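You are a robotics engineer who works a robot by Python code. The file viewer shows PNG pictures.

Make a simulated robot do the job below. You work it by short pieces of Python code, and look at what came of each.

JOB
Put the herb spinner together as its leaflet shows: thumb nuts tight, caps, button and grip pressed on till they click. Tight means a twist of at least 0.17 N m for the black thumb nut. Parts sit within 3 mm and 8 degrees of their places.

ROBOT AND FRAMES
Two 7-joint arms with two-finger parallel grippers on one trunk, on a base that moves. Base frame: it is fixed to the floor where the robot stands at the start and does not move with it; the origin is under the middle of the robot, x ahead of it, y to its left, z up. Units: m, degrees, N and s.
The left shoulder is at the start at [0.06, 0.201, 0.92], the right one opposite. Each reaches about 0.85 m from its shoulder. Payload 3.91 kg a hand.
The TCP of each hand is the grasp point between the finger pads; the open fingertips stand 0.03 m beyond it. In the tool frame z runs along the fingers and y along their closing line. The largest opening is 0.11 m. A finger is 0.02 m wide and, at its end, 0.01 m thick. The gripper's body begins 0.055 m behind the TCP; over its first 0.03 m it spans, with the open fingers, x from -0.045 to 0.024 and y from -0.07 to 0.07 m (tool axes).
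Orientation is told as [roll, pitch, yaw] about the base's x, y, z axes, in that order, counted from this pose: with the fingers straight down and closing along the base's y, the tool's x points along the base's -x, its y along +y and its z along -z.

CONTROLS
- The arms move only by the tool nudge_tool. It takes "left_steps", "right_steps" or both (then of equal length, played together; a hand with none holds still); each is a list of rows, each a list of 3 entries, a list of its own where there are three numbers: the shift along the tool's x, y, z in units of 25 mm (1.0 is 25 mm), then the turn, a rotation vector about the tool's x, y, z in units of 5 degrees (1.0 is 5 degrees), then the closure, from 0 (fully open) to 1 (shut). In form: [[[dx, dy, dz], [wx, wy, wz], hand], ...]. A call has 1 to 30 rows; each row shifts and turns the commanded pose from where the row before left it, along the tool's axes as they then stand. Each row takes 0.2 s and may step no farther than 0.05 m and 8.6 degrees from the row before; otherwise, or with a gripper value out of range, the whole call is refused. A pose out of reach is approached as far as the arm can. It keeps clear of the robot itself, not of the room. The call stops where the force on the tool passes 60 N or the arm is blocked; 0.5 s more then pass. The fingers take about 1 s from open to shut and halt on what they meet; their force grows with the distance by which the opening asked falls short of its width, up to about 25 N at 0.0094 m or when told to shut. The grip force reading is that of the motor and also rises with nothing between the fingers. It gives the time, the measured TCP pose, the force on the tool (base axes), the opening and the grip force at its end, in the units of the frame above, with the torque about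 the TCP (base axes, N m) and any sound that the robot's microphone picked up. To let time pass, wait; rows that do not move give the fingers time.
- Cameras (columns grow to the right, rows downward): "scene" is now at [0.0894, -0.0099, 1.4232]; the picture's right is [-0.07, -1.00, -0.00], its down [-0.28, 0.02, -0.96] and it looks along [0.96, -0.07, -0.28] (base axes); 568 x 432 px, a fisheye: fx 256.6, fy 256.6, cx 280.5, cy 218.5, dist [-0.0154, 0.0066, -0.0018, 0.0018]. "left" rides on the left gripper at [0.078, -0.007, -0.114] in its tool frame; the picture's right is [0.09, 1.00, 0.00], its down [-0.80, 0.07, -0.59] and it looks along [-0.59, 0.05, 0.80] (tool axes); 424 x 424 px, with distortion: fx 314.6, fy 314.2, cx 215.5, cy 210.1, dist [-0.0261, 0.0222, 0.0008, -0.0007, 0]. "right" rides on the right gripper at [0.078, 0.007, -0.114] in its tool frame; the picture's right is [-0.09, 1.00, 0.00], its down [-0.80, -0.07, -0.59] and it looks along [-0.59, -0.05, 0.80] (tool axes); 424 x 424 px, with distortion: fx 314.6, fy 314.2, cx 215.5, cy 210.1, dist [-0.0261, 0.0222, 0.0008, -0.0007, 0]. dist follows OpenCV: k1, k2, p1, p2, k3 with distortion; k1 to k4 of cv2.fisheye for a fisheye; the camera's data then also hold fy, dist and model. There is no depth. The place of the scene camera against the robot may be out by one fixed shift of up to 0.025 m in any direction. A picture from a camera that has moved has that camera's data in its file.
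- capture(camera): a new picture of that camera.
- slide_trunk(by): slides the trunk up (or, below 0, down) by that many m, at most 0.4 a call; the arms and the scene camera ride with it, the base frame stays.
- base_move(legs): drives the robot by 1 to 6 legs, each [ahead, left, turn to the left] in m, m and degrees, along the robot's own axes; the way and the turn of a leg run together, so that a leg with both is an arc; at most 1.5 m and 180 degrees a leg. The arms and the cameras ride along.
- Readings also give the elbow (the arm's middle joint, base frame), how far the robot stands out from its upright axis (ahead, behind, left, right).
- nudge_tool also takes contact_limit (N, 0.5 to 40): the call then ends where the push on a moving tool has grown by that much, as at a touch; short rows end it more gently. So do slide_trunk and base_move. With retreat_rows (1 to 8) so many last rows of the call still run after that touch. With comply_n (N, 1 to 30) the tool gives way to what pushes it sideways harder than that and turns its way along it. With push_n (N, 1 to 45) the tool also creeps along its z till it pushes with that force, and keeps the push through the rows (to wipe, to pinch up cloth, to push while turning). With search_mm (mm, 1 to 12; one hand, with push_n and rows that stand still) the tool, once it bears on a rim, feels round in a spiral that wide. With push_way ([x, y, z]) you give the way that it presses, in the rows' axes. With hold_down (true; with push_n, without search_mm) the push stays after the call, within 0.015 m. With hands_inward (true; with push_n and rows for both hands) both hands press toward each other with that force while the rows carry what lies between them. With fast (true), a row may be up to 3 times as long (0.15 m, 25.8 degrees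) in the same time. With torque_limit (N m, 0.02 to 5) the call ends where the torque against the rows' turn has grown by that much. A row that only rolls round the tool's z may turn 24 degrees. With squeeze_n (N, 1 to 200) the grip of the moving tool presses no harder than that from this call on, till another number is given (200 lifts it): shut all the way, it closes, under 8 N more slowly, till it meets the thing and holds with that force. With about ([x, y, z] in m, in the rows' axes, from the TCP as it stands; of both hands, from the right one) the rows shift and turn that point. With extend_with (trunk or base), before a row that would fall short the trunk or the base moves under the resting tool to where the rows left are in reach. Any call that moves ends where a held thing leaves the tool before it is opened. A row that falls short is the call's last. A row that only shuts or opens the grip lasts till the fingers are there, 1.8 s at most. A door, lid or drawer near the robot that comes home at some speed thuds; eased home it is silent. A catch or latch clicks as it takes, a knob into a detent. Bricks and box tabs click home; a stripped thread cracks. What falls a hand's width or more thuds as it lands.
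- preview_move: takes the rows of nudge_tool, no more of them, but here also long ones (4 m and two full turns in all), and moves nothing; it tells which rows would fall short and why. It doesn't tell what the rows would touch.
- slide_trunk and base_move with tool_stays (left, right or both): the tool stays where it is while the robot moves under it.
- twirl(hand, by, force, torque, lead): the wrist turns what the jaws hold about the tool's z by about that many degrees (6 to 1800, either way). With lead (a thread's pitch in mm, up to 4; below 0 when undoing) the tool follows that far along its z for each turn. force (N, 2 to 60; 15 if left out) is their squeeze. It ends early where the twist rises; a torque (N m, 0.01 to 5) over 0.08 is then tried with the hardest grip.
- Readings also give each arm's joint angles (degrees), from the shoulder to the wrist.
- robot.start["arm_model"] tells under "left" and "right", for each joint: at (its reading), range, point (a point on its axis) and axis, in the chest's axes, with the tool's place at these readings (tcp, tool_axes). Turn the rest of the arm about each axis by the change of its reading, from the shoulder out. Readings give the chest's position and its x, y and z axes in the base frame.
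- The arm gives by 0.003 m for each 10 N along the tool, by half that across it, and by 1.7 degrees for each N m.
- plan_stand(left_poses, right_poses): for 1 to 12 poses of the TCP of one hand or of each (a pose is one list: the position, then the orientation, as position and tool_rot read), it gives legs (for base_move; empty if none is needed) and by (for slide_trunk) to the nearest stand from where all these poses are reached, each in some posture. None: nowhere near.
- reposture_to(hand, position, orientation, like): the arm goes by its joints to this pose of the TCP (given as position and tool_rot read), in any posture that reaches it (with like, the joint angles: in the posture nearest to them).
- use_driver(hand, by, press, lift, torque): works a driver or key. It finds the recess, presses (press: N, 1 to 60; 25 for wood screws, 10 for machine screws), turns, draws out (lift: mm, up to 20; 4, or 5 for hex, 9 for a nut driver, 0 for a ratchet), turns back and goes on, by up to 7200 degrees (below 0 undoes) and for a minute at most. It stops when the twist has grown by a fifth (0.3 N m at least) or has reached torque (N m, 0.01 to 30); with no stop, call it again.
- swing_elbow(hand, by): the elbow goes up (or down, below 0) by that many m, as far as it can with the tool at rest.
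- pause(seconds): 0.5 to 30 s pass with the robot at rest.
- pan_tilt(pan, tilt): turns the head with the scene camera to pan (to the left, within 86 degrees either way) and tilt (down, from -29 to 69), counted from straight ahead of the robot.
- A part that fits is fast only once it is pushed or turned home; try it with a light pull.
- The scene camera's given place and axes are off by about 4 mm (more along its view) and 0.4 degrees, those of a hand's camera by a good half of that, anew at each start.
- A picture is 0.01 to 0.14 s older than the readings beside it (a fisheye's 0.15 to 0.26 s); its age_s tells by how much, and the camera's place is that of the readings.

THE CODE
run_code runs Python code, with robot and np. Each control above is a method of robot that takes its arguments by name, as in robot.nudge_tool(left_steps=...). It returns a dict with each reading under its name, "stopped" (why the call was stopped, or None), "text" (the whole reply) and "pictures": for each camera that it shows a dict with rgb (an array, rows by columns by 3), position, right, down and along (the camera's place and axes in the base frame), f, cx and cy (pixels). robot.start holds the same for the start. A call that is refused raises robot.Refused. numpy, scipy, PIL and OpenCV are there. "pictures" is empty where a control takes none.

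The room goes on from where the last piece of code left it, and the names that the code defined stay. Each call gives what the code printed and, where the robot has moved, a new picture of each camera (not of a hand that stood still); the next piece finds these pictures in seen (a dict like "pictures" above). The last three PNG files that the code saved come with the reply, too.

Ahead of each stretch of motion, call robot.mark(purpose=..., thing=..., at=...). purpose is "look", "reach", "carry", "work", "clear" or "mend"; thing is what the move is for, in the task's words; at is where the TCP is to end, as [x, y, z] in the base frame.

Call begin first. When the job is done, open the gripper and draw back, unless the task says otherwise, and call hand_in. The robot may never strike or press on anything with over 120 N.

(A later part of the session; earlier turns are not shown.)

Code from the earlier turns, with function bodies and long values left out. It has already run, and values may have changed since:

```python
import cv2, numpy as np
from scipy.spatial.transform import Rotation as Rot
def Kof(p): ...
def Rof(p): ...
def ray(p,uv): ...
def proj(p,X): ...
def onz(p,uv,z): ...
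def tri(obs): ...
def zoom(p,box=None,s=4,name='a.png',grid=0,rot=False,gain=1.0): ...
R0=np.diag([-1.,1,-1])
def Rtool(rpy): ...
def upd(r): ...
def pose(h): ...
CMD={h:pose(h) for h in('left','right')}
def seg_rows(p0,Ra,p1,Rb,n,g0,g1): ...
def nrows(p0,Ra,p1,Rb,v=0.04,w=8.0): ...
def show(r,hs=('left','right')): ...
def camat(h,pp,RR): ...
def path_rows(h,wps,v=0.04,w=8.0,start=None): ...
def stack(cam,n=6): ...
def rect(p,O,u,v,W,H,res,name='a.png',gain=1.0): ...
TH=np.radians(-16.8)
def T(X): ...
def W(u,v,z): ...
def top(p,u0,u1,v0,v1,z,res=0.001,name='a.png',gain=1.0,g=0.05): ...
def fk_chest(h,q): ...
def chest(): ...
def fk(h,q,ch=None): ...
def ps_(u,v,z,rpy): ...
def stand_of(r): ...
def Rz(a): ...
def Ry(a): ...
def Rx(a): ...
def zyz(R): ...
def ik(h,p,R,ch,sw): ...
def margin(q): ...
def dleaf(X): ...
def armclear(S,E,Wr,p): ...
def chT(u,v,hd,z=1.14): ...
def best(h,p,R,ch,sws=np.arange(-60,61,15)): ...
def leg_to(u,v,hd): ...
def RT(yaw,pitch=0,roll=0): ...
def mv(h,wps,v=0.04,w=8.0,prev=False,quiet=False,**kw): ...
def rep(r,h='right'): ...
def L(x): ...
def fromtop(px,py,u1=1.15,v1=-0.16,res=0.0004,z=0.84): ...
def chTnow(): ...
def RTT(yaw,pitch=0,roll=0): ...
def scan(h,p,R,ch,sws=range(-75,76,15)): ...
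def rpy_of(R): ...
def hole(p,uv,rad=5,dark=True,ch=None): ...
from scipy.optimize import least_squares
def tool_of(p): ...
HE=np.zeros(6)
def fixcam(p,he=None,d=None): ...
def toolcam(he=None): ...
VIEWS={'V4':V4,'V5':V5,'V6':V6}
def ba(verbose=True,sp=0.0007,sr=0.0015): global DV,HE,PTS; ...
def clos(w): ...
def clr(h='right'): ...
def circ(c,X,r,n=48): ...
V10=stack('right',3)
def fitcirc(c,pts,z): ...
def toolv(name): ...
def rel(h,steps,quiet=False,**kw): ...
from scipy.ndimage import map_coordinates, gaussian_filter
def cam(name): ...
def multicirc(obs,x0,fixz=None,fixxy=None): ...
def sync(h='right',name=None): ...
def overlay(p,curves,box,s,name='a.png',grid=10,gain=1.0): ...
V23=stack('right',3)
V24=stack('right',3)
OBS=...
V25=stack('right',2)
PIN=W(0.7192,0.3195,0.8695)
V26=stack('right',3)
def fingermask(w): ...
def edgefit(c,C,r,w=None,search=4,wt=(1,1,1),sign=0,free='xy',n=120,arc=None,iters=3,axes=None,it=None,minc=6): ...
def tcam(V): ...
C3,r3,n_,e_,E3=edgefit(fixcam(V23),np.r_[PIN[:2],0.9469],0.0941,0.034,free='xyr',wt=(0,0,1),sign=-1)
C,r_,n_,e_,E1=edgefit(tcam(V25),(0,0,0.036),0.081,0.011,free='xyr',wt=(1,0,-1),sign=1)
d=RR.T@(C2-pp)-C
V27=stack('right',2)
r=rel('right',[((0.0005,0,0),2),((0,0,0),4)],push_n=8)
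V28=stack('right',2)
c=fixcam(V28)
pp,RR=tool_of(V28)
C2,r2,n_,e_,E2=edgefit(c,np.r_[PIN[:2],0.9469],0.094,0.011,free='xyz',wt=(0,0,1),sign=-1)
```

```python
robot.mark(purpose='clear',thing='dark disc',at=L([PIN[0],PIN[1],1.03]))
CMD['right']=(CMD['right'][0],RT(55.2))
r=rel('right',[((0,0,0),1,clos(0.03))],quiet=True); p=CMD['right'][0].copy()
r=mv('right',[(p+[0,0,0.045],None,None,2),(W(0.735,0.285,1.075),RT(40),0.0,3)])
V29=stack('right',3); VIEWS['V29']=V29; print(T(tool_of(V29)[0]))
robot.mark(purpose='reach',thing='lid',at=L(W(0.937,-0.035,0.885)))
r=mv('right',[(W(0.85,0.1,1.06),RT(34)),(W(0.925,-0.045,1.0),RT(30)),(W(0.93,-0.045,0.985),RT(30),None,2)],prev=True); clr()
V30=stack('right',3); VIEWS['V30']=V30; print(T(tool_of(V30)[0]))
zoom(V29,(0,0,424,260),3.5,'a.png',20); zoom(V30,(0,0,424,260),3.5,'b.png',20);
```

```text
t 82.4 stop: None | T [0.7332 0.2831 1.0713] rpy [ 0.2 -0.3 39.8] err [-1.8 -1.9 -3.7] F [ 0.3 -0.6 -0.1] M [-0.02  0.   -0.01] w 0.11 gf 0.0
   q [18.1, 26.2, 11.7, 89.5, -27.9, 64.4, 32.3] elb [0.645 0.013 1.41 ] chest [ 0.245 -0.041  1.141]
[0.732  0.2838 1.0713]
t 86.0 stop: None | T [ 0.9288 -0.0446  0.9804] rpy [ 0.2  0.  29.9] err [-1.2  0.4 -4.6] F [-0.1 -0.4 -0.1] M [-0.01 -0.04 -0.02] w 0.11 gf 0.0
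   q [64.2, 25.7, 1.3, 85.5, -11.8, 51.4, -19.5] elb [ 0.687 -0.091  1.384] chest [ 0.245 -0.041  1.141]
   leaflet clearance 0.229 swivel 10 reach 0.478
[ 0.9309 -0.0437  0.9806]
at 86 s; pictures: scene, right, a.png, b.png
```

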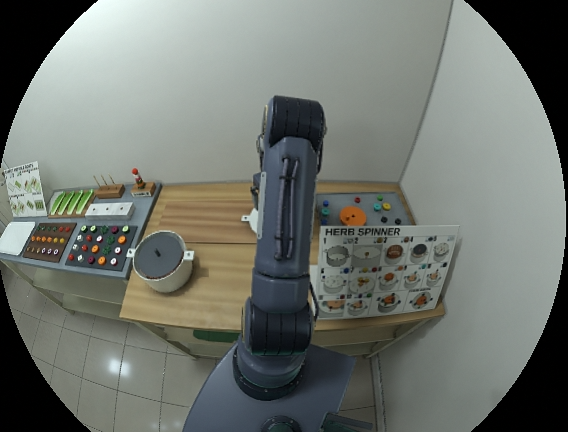

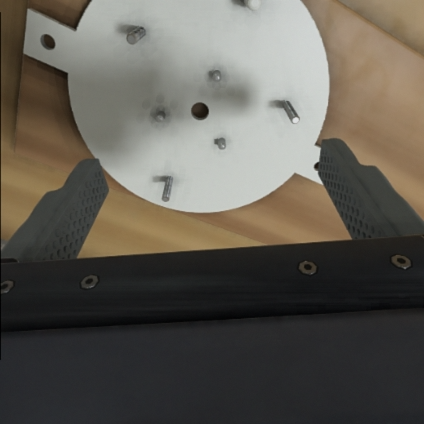

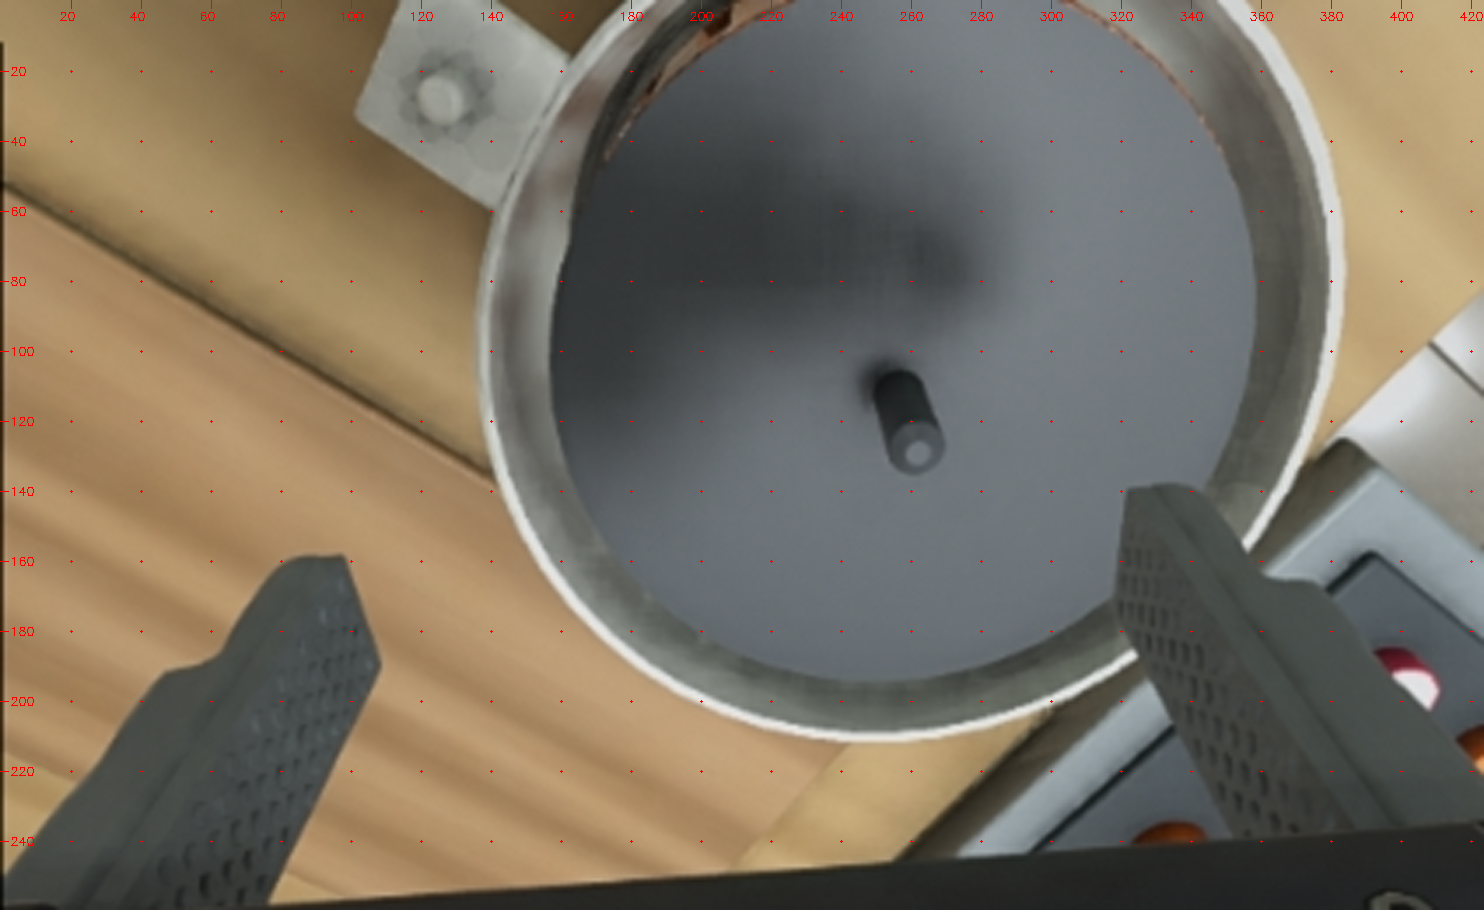

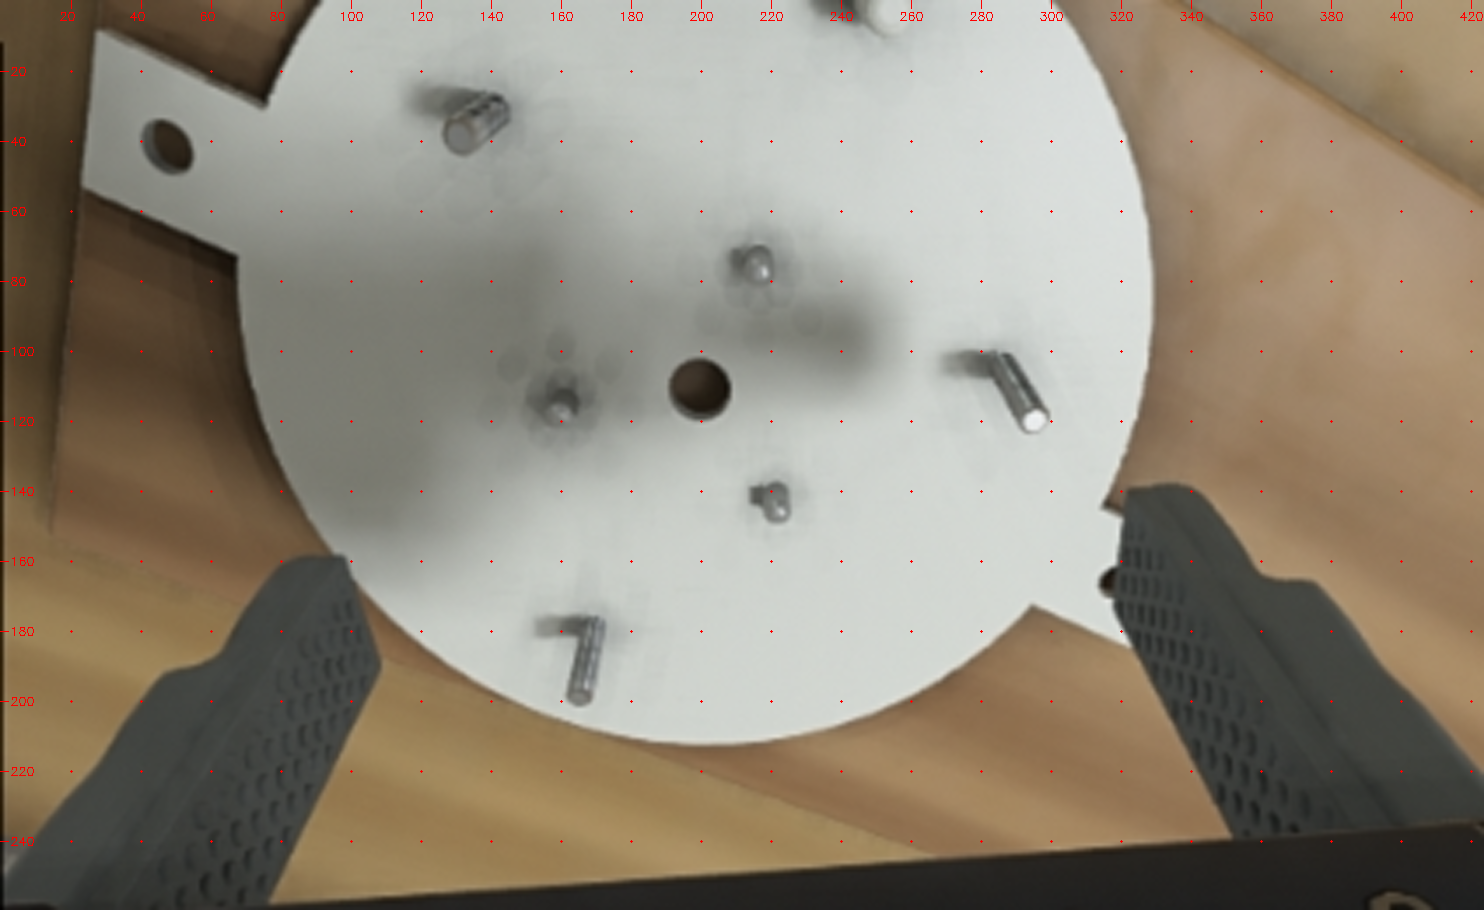

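```python
def resync(V=None,h='right'):
    p,R=pose(h)
    if V is not None:
        p2,R2=tool_of(V); p=0.5*(p+p2); R=R@Rot.from_rotvec(0.5*Rot.from_matrix(R.T@R2).as_rotvec()).as_matrix()
    CMD[h]=(p,R)
resync(V30)
OBS+=[('V10','lc',hole(V10,(207,135.3),8)),('V30','lc',hole(V30,(199.5,110.7),11)),('V10','leR',hole(V10,(101.3,126),6)),('V30','leR',hole(V30,(47.5,41.5),10)),
 ('V10','leL',hole(V10,(308.3,144.5),6)),('V24','leL',hole(V24,(49,58.5),11)),
 ('V10','sL',np.array([269,122.3])),('V30','sL',np.array([295.2,119.6])),('V10','sB',np.array([201.7,202])),('V30','sB',np.array([165,198.8])),('V10','sR',np.array([148.3,110])),('V30','sR',np.array([131,38])),
 ('V11','stN',np.array([160.5,29.5])),('V29','stN',np.array([125,28.3]))]
ba(False); print(HE[:3]*1000,np.degrees(HE[3:]))
for n in('lc','leR','leL','sL','sB','sR','stN'): print(n,T(PTS[n]))
c=cam('V30'); zl=PTS['lc'][2]
Cl,rl,n_,e_,E=edgefit(c,PTS['lc'],0.094,0.11,free='xyr',wt=(0,0,1),sign=-1); print('lid',T(Cl),rl,n_,e_)
for n,uv in dict(pF=(216.2,73.5),pR=(160.3,113.5),pL=(221,140.8),sLb=(286,103.5),sBb=(168.5,179),sRb=(141.3,31)).items():
    X=T(onz(c,uv,zl)); d=X-T(PTS['lc']); print(n,X,np.hypot(*d[:2]).round(4),np.degrees(np.arctan2(d[1],d[0])).round(1))
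for n in('sL','sB','sR','leR','leL'):
    d=T(PTS[n]-PTS['lc']); print(n,np.hypot(*d[:2]).round(4),np.degrees(np.arctan2(d[1],d[0])).round(1),d[2].round(4))
for v,w in(('V29',0.11),('V11',0.019)):
    c=cam(v); Cb,rb,n_,e_,E=edgefit(c,np.r_[PIN[:2],0.947],0.094,w,free='xyz',wt=(0,0,1),sign=-1); print(v,'bowl',T(Cb),n_,e_)
    for nm,uv in ({'N':(125,28.3)} if v=='V29' else {'N':(160.5,29.5),'F':(328,231.5)}).items():
        for z in (0.965,0.97):
            d=T(onz(c,uv,z)-Cb); print('  ',nm,z,np.hypot(*d[:2]).round(4),np.degrees(np.arctan2(d[1],d[0])).round(2))
    if v=='V29': print('shaft top',T(onz(c,(261.7,128.7),0.970)-Cb),'base',T(onz(c,(256.4,111.5),0.938)-Cb))
    else: d=T(onz(c,(323.6,222.5),0.947)-Cb); print('  F base',np.hypot(*d[:2]).round(4),np.degrees(np.arctan2(d[1],d[0])).round(2))
zoom(V30,(140,55,240,160),9,'a.png',10);
```

```text
[-0.0329  1.8996 -0.5331] [-0.1113  0.3308  0.2446]
lc [ 0.9347 -0.0499  0.8646]
leR [ 0.9362 -0.1609  0.8574]
leL [0.9363 0.0593 0.8627]
sL [0.9036 0.0052 0.8964]
sB [ 0.9979 -0.0509  0.8965]
sR [ 0.9036 -0.1057  0.8901]
stN [0.7195 0.2108 0.9599]
lid [ 0.9349 -0.0502  0.8646] 0.09414786539378524 76 0.09
pF [ 0.906  -0.0501  0.8646] 0.0287 -179.8
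pR [ 0.9489 -0.076   0.8646] 0.0296 -61.3
pL [ 0.9499 -0.0255  0.8646] 0.0288 58.1
sLb [0.9034 0.0051 0.8646] 0.0633 119.6
sBb [ 0.9999 -0.0511  0.8646] 0.0652 -1.1
sRb [ 0.9025 -0.1047  0.8646] 0.0635 -120.4
sL 0.0633 119.4 0.0318
sB 0.0633 -0.9 0.0319
sR 0.0639 -119.1 0.0255
leR 0.1109 -89.2 -0.0072
leL 0.1092 89.1 -0.0019
V29 bowl [0.7183 0.3193 0.9471] 81 0.1
   N 0.965 0.1079 -90.02
   N 0.97 0.1072 -90.64
shaft top [0.0013 0.0009 0.0229] base [ 0.0003  0.     -0.0091]
V11 bowl [0.7189 0.3187 0.9482] 79 0.11
   N 0.965 0.1079 -90.11
   N 0.97 0.1079 -90.6
   F 0.965 0.1062 90.26
   F 0.97 0.1013 90.79
  F base 0.1103 89.68
at 86 s; pictures: a.png
```

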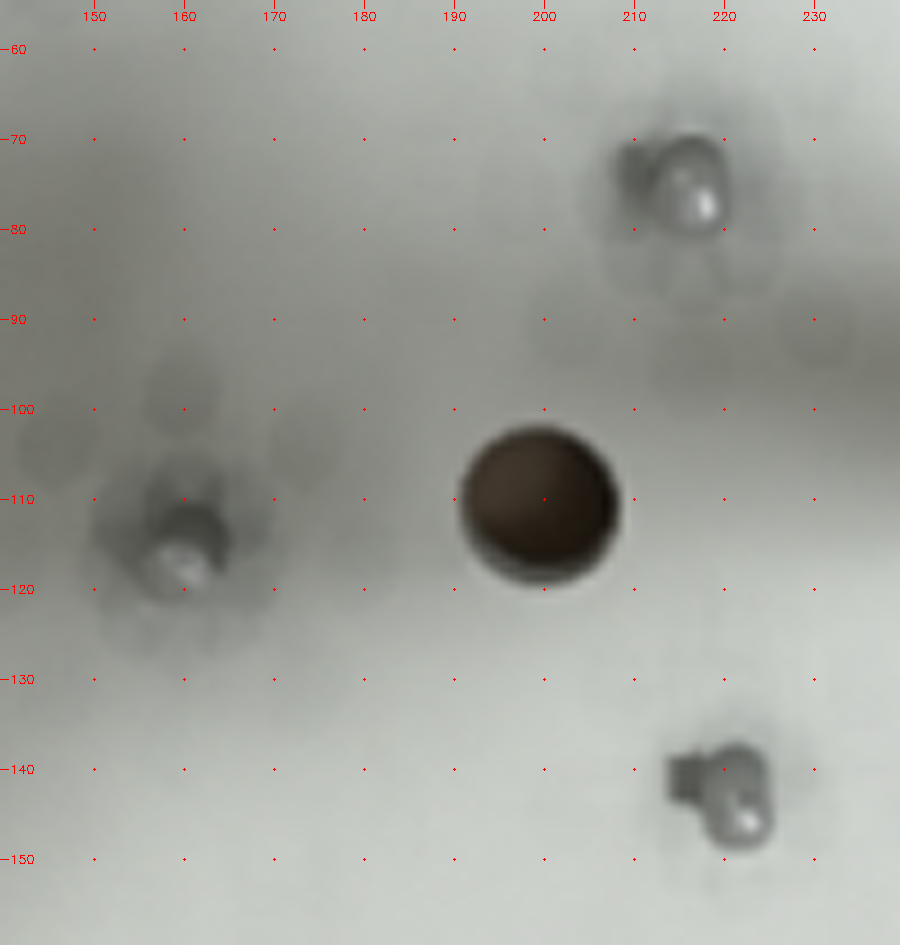

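```python
c=fixcam(V30); pR=onz(c,(160.3,113.5),0.864); sL=onz(c,(286,103.5),0.864); mid=0.5*(pR+sL); dd=T(sL-pR); yaw=np.degrees(np.arctan2(dd[1],dd[0]))-90; print(T(mid),yaw,np.linalg.norm(dd))
Rg=RT(yaw)
robot.mark(purpose='reach',thing='lid',at=L([mid[0],mid[1],0.894]))
r=mv('right',[((mid[0],mid[1],0.94),Rg,0,2),((mid[0],mid[1],0.93),Rg,0,2)])
V31=stack('right',3); VIEWS['V31']=V31; c=fixcam(V31); pp,RR=tool_of(V31); print(T(pp))
Cl,rl,n_,e_,E=edgefit(c,PTS['lc'],0.094,0.11,free='xyz',wt=(0,0,1),sign=-1); print('lid',T(Cl),rl,n_,e_,RR.T@(Cl-pp))
zoom(V31,(0,0,424,260),3.5,'a.png',20);
```

```text
[ 0.9266 -0.0353  0.864 ] 29.27841224934845 0.09328067047885356
t 87.2 stop: None | T [ 0.9273 -0.0356  0.931 ] rpy [-0.2  0.2 29.3] err [ 0.7 -0.3  1. ] F [-0.6 -0.1 -1.2] M [ 0.01 -0.03  0.  ] w 0.11 gf 0.0
   q [62.9, 31.4, -0.1, 86.6, -13.1, 44.7, -16.8] elb [ 0.712 -0.081  1.358] chest [ 0.245 -0.041  1.141]
[ 0.9272 -0.035   0.9299]
lid [ 0.9342 -0.0497  0.8646] 0.094 51 0.09 [ 0.001  -0.016   0.0653]
at 87 s; pictures: scene, right, a.png
```

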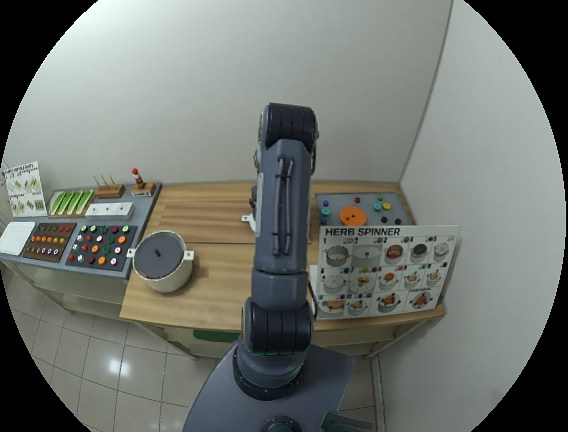

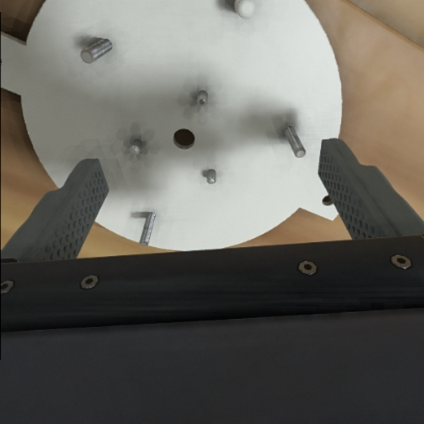

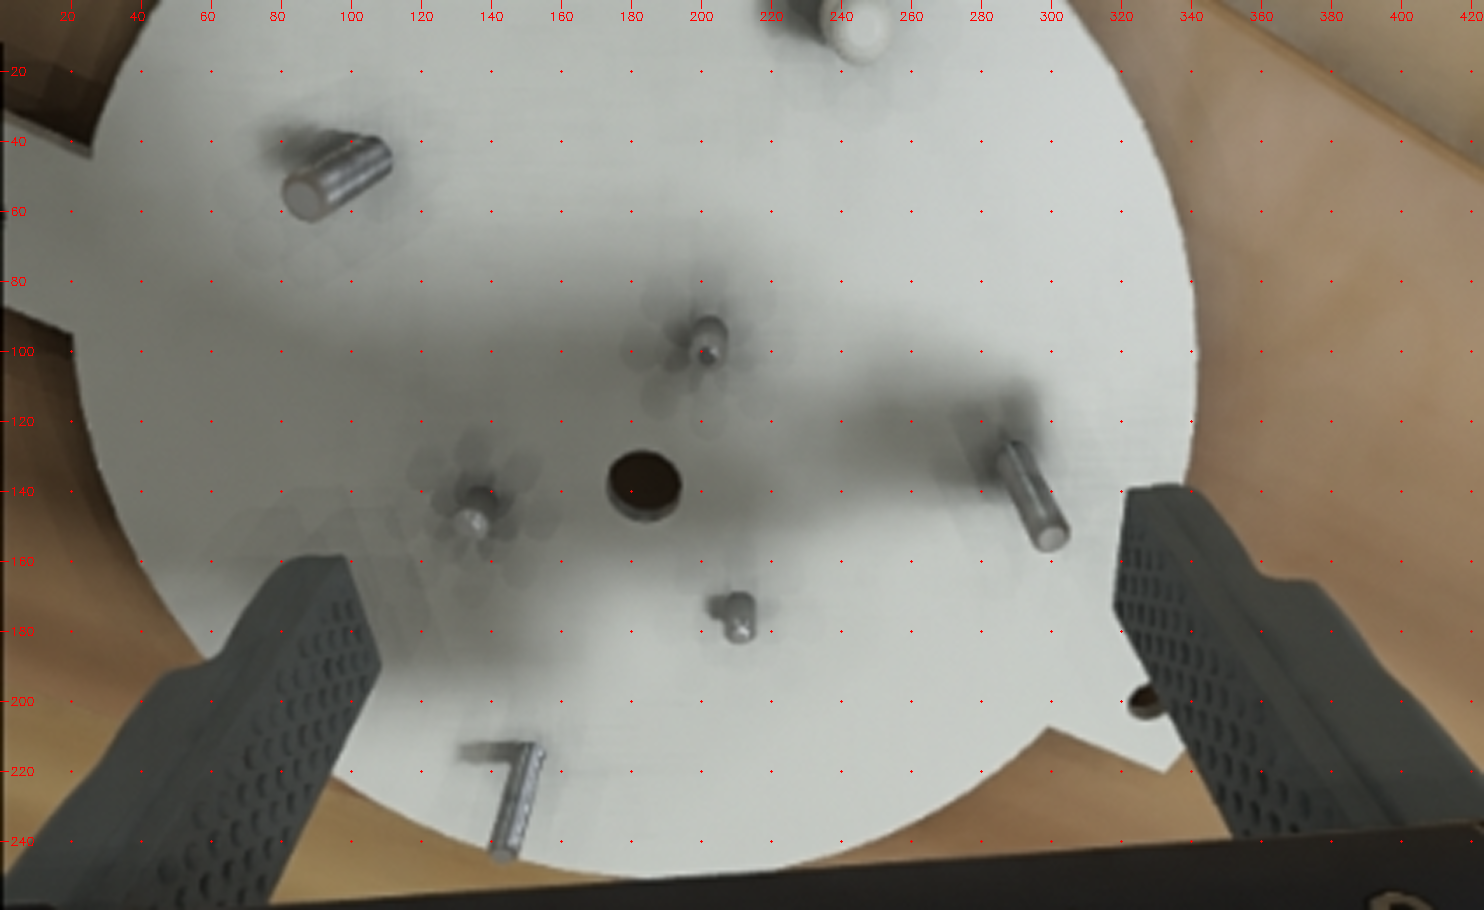

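```python
r=rel('right',[((0.0007,0.001,0.026),2)],quiet=True)
r=rel('right',[((0,0,0.017),7)],contact_limit=3)
V32=stack('right',2); VIEWS['V32']=V32; print(T(tool_of(V32)[0]))
r=rel('right',[((0,0,-0.0004),1),((0,0,0),1,1.0)])
V33=stack('right',2); VIEWS['V33']=V33; zoom(V33,(0,0,424,260),3.5,'a.png',20);
```

```text
t 89.7 stop: stopped in row 6 (right hand): the force on the tool changed by as much as was asked; the commanded pose now lies on the row's line, as far along as the tool got | T [ 0.926  -0.0358  0.893 ] rpy [-0.1  0.2 29.3] err [0. 0. 0.] F [-1.2  0.1  1.2] M [ 0.04 -0.02  0.02] w 0.11 gf 0.0
   q [63.4, 35.8, -0.7, 86.7, -13.2, 40.2, -16.8] elb [ 0.726 -0.081  1.336] chest [ 0.245 -0.041  1.141]
   stopped in row 6 (right hand) : the force on the tool changed by as much as was asked; the commanded pose now lies on the row's line, as far along as the tool got
[ 0.9248 -0.0351  0.894 ]
t 91.0 stop: None | T [ 0.9261 -0.0359  0.8934] rpy [-0.4  0.  29.5] err [ 0.1 -0.1  0. ] F [-0.   0.7  1.6] M [-0.1  -0.08 -0.06] w 0.0984 gf 24.9
   q [63.3, 35.6, -0.8, 87.0, -13.4, 39.8, -16.7] elb [ 0.726 -0.081  1.339] chest [ 0.245 -0.041  1.141]
at 91 s; pictures: scene, right, a.png
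```

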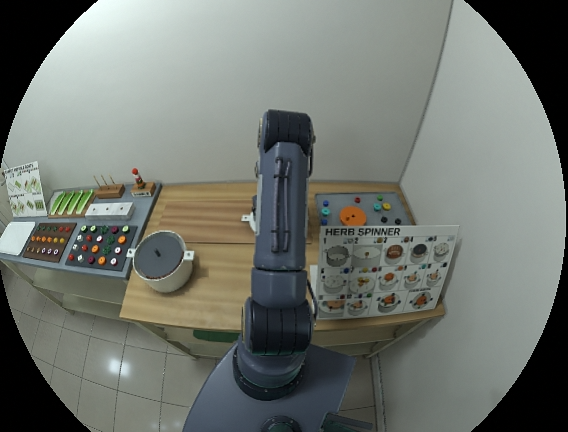

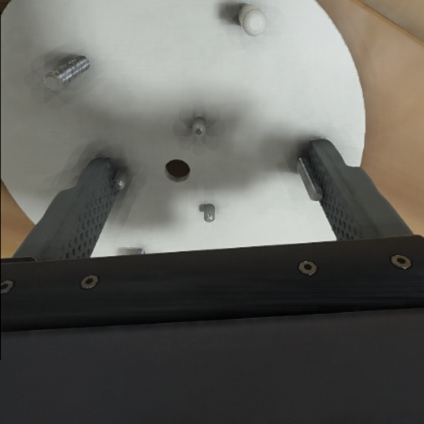

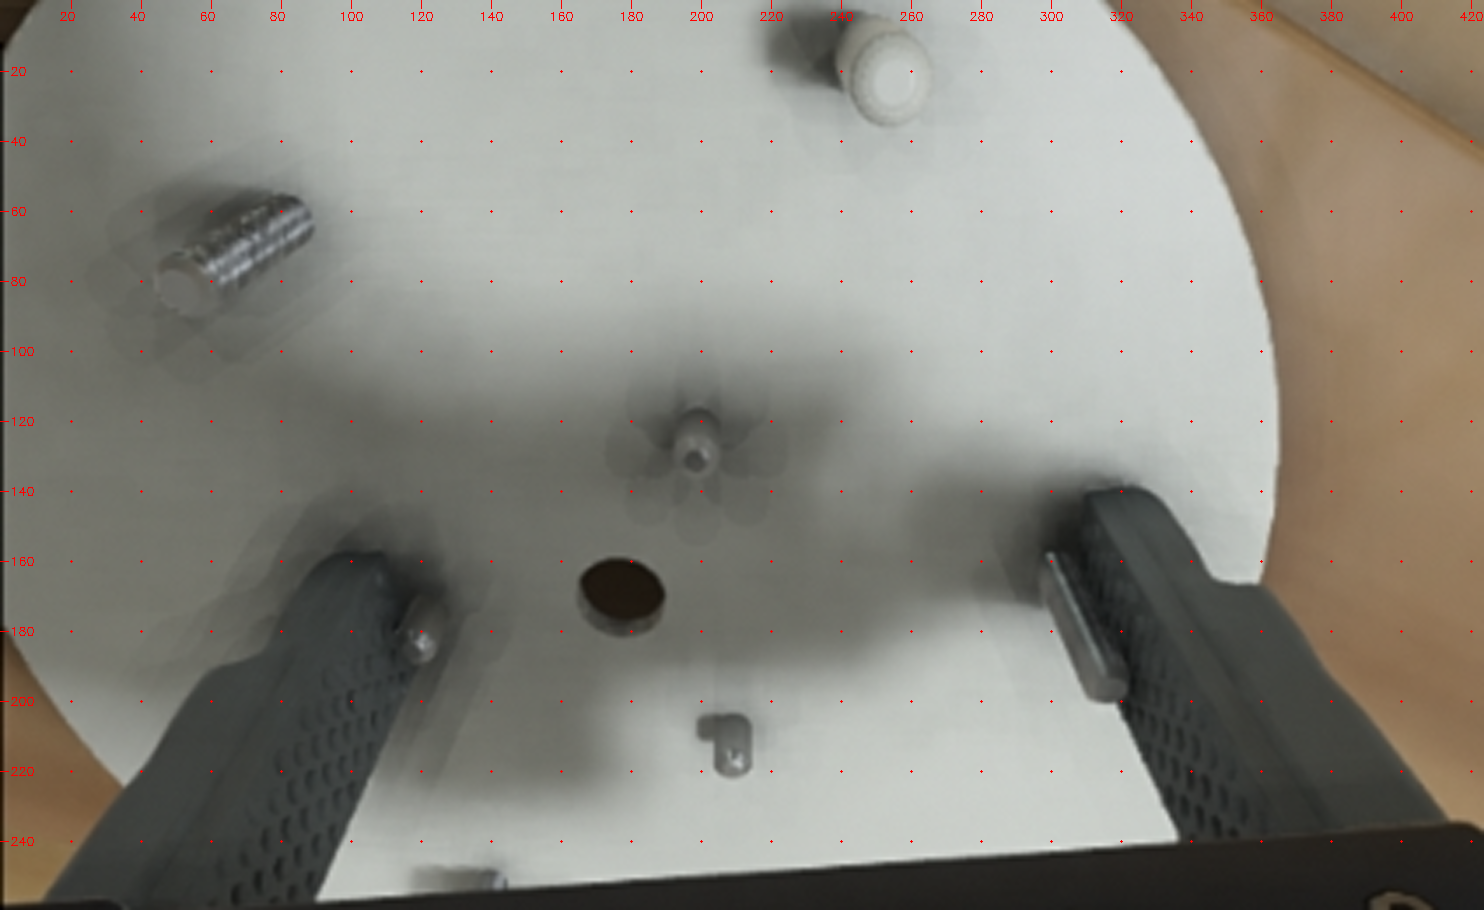

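```python
zl=0.863
c=fixcam(V10); a=T(onz(c,[hole(V10,(101.3,126),6),hole(V10,(308.3,144.5),6),hole(V10,(207,135.3),8)],zl-0.001)); print(a,np.degrees(np.arctan2(*(a[1]-a[0])[[1,0]])))
tc=toolcam()
F={'c':(177.2,170.2),'pF':(198.7,122),'pL':(208.8,208),'sR':(81.5,62.5),'pR':(122.5,175.5),'sL':(301.5,162.5)}
mdl={'c':(0,0),'pF':(0.029,180),'pL':(0.029,60),'pR':(0.029,-60),'sR':(0.0635,-120),'sL':(0.0635,120)}
def rigid2(Am,Bm):
    ca,cb=Am.mean(0),Bm.mean(0); a=Am-ca;b=Bm-cb; th=np.arctan2((a[:,0]*b[:,1]-a[:,1]*b[:,0]).sum(),(a*b).sum()); Rr=Rz(th)[:2,:2]; t=cb-Rr@ca
    return t,np.degrees(th),(Am@Rr.T+t-Bm)*1000
pp,RR=tool_of(V33)
Bm=np.array([T(pp+RR@onz(tc,F[k],0.0305))[:2] for k in F]); Am=np.array([[mdl[k][0]*np.cos(np.radians(mdl[k][1])),mdl[k][0]*np.sin(np.radians(mdl[k][1]))] for k in F])
t,th,e=rigid2(Am,Bm); print(t,th,e.round(1).tolist()); 
ty=Rot.from_matrix(Rz(-TH)@RR@R0.T).as_euler('xyz',degrees=True); print(ty, RR.T@(W(t[0],t[1],zl)-pp))
Cl,rl,n_,e_,E=edgefit(tcam(V33),(0,-0.017,0.0305),0.094,0.098,free='xy',wt=(0,0,1),sign=-1); print(Cl,n_,e_)
```

```text
[[ 0.9342 -0.1595  0.862 ]
 [ 0.9367  0.0593  0.862 ]
 [ 0.9356 -0.05    0.862 ]] 89.34594741883168
[ 0.9368 -0.0499] -0.9467189344046661 [[0.3, 0.1], [0.1, 0.3], [-0.5, -0.1], [0.3, 1.1], [-0.5, 0.1], [0.2, -1.5]]
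[-0.4737 -0.0572 29.5265] [-0.0017 -0.0173  0.0313]
[-0.0012 -0.0159  0.0305] 15 0.12
at 91 s; pictures: none, as the robot has not moved
```

```python
BC=W(0.7186,0.3187,0.947); Rg=RT(30.2); offl=np.array([-0.0015,-0.0168,0.0]); tg=BC-Rg@offl
resync(V33); p=CMD['right'][0].copy()
robot.mark(purpose='carry',thing='lid',at=L([tg[0],tg[1],0.982]))
r=mv('right',[(p+[0,0,0.015],RT(29.5),None,2),(p+[0,0,0.05],RT(29.5),None,1),(W(0.89,0.03,1.02),Rg),(W(0.84,0.12,1.05),Rg),((tg[0]+0.012,tg[1]-0.025,1.05),Rg),((tg[0],tg[1],1.04),Rg,None,2),((tg[0],tg[1],1.022),Rg,None,3)],v=0.035,prev=True); clr()
V34=stack('right',3); VIEWS['V34']=V34; print(T(tool_of(V34)[0])); zoom(V34,(0,0,424,260),3.5,'a.png',20);
s=stack('scene',2); zoom(s,(100,200,230,310),8,'b.png');
```

```text
t 96.5 stop: None | T [0.7078 0.3316 1.0252] rpy [ 0.2  0.  30.1] err [-1.1 -0.8  3.2] F [ 0.   0.5 -1.3] M [ 0.04  0.01 -0.02] w 0.0984 gf 25.3
   q [11.1, 35.3, 7.2, 86.1, -28.1, 59.8, 46.8] elb [0.647 0.067 1.384] chest [ 0.244 -0.039  1.139]
   leaflet clearance 0.271 swivel 25 reach 0.475
[0.7101 0.3323 1.0243]
at 97 s; pictures: scene, right, a.png, b.png
```

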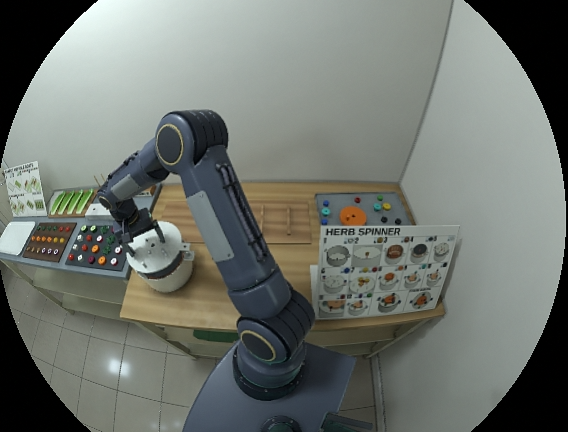

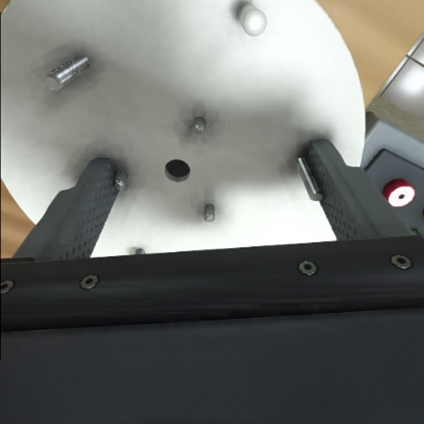

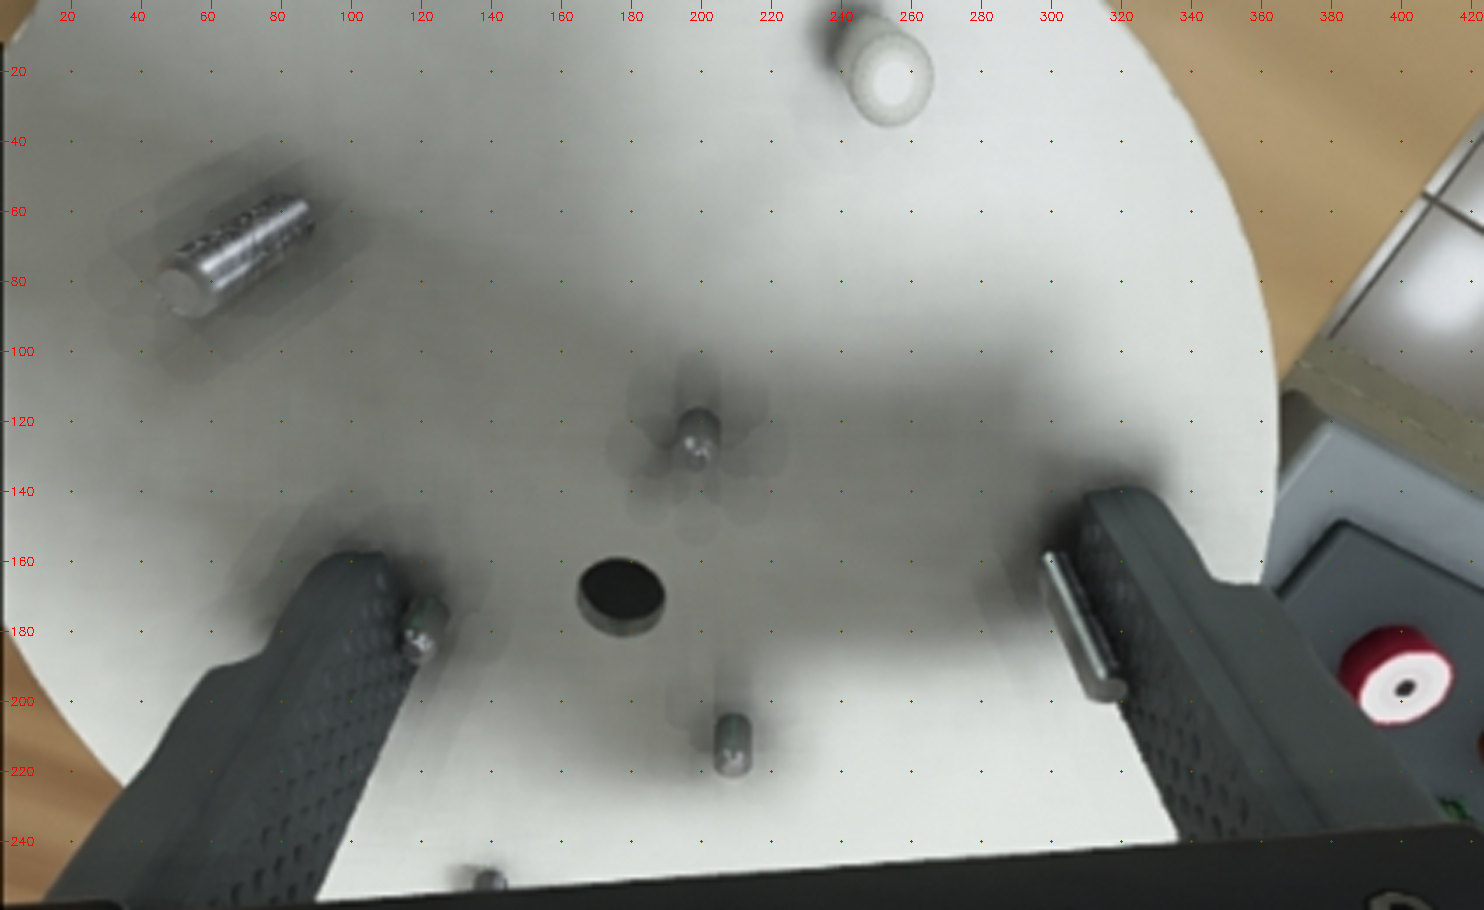

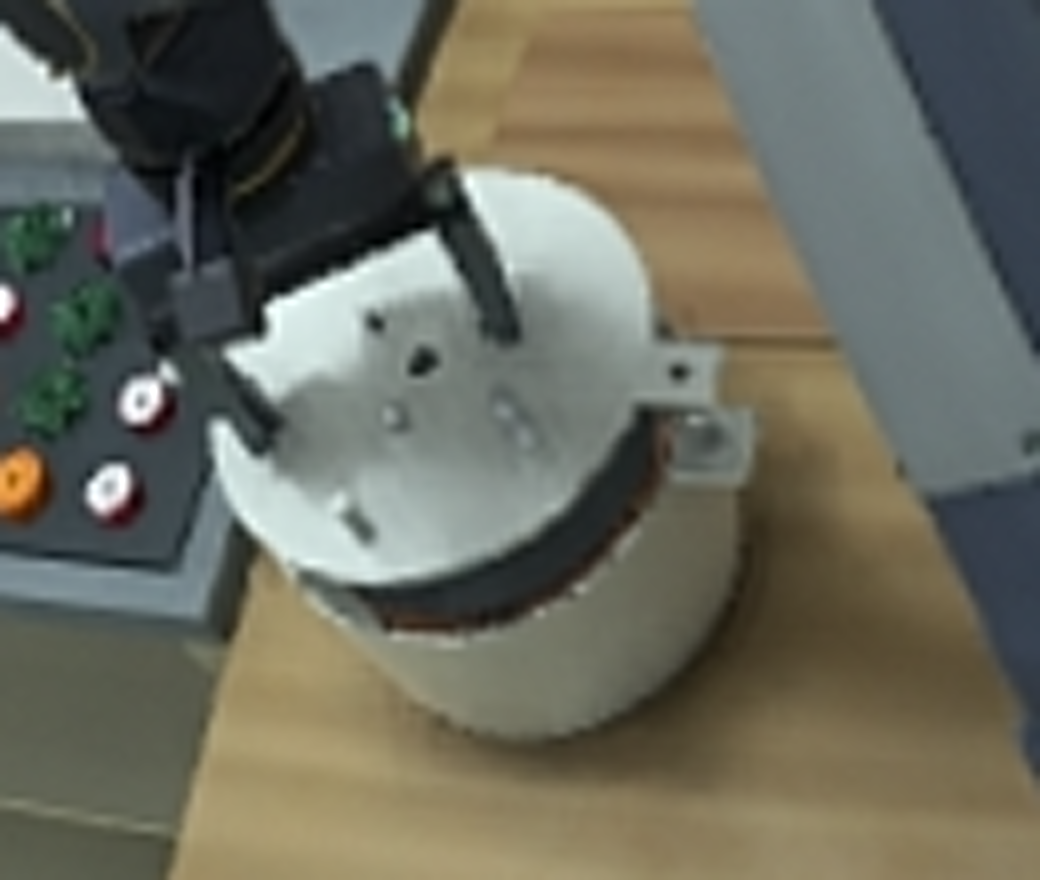

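```python
resync(V34)
r=mv('right',[((tg[0],tg[1],1.009),Rg,None,2)],quiet=True)
r=mv('right',[((tg[0],tg[1],0.977),Rg,None,16)],contact_limit=4)
V35=stack('right',3); VIEWS['V35']=V35; print(T(tool_of(V35)[0])); zoom(V35,(130,130,230,230),9,'a.png',10);
s=stack('scene',2); zoom(s,(100,200,230,310),8,'b.png');
```

```text
t 99.6 stop: stopped in row 9 (right hand): the force on the tool changed by as much as was asked; the commanded pose now lies on the row's line, as far along as the tool got | T [0.7092 0.3318 0.9944] rpy [-0.3  0.1 30.2] err [0. 0. 0.] F [ 0.6  0.6 -2. ] M [ 0.02 -0.04  0.02] w 0.0984 gf 24.4
   q [11.4, 38.3, 6.0, 86.7, -29.0, 56.5, 47.3] elb [0.652 0.078 1.376] chest [ 0.244 -0.039  1.139]
   stopped in row 9 (right hand) : the force on the tool changed by as much as was asked; the commanded pose now lies on the row's line, as far along as the tool got
[0.7104 0.3331 0.9959]
at 100 s; pictures: scene, right, a.png, b.png
```

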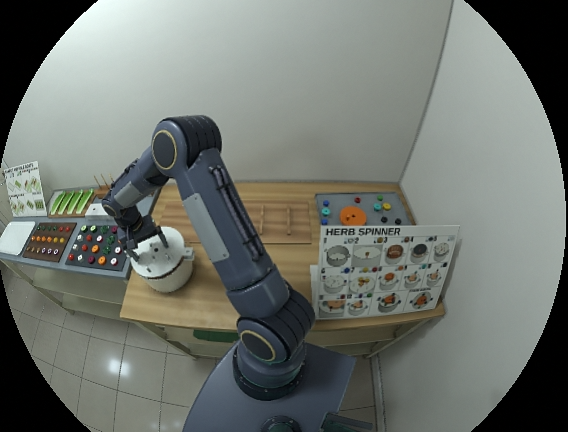

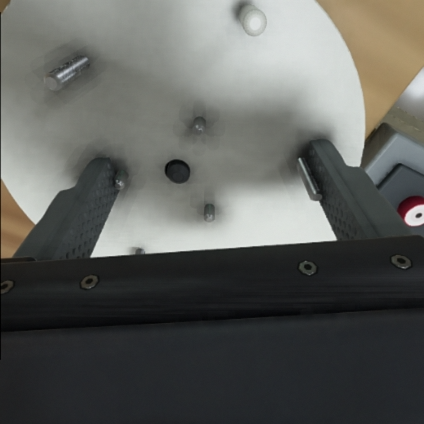

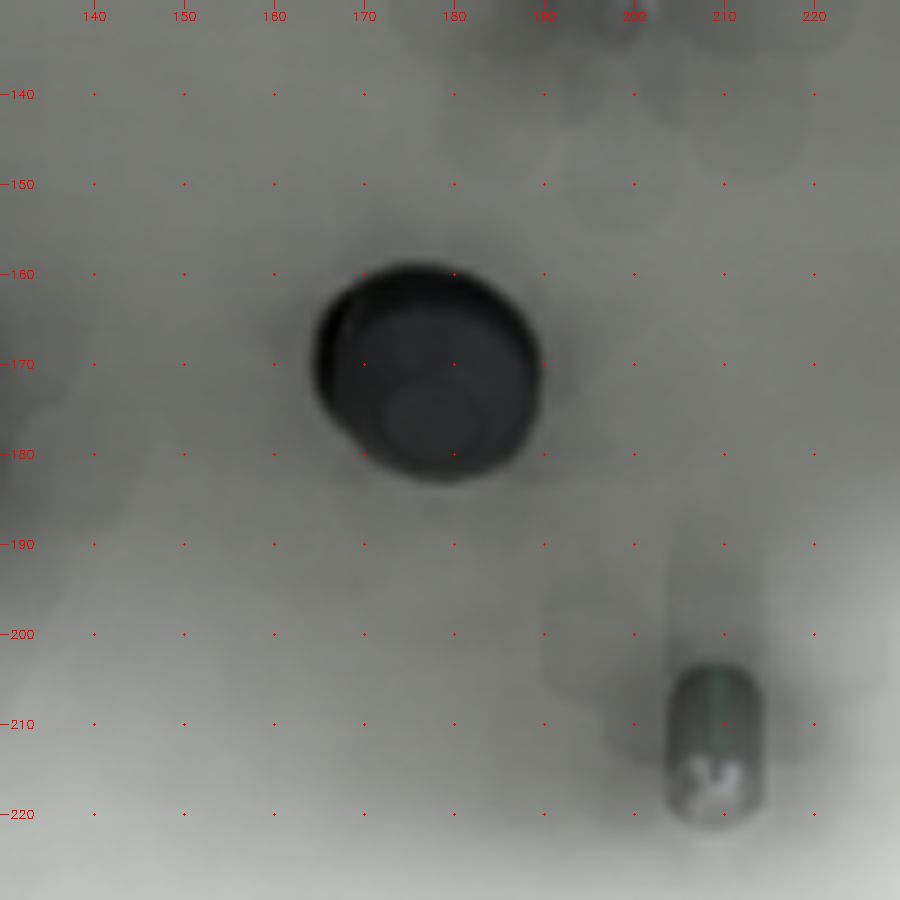

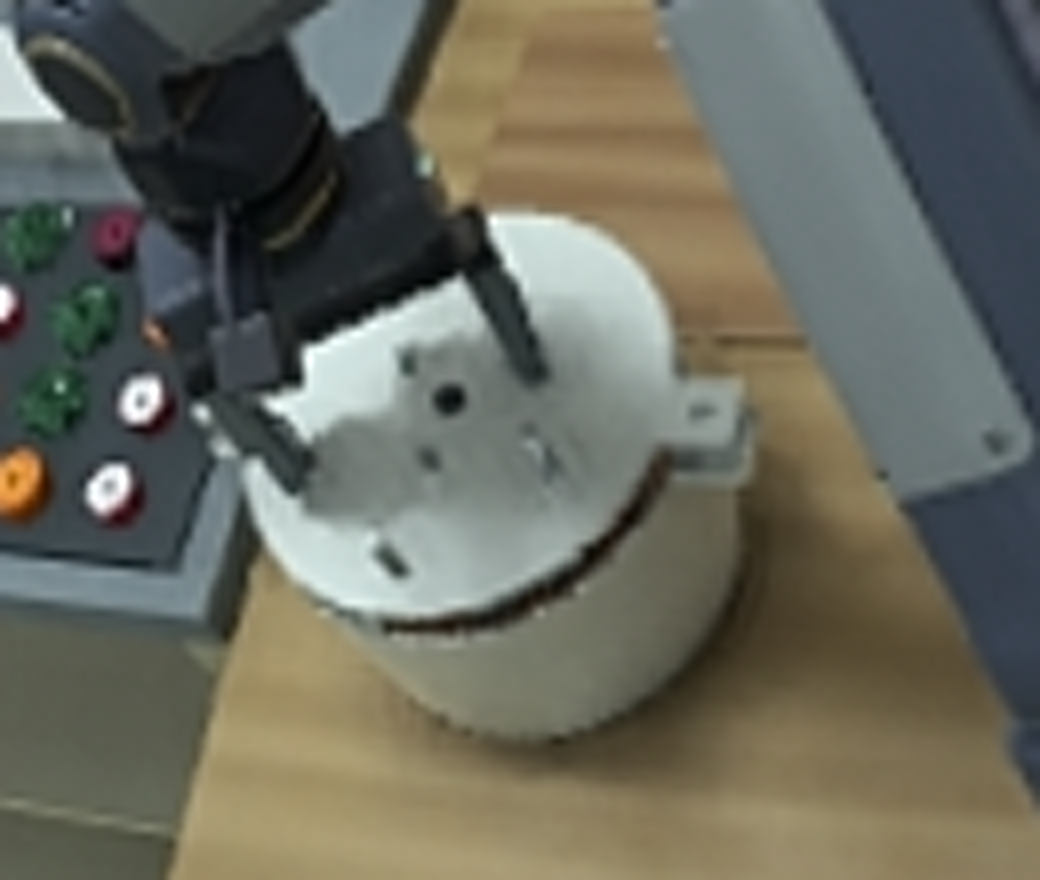

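```python
def feel(r,h='right'):
    f=r.get(h+'_mean force',r[h+'_ft_force']); return T(np.array(f)).round(2),T(np.array(r[h+'_moment'])).round(2)
CMD['right']=(CMD['right'][0],Rg)
r=rel('right',[((0,0,0.0018),2),((0,0,0),4)]); print(feel(r))
V36=stack('right',2); print(T(tool_of(V36)[0]))
s=stack('scene',6); zoom(s,(170,235,205,270),24,'b.png'); zoom(V36,(130,130,230,230),9,'a.png',10);
```

```text
t 100.9 stop: None | T [0.7084 0.3333 0.9957] rpy [-0.4  0.1 30.5] err [-0.7  1.4  3.1] F [1.9 3.1 3.1] M [-0.26 -0.06  0.08] w 0.0984 gf 25.4
   q [11.2, 38.4, 6.0, 86.8, -29.2, 56.3, 47.4] elb [0.652 0.078 1.376] chest [ 0.244 -0.039  1.139]
   left_mean force : [-0.09, 0.19, -0.12]
   right_mean force : [1.55, 2.41, 2.39]
(array([0.79, 2.76, 2.39]), array([-0.26, -0.06,  0.08]))
[0.7094 0.3335 0.994 ]
at 101 s; pictures: scene, b.png, a.png
```

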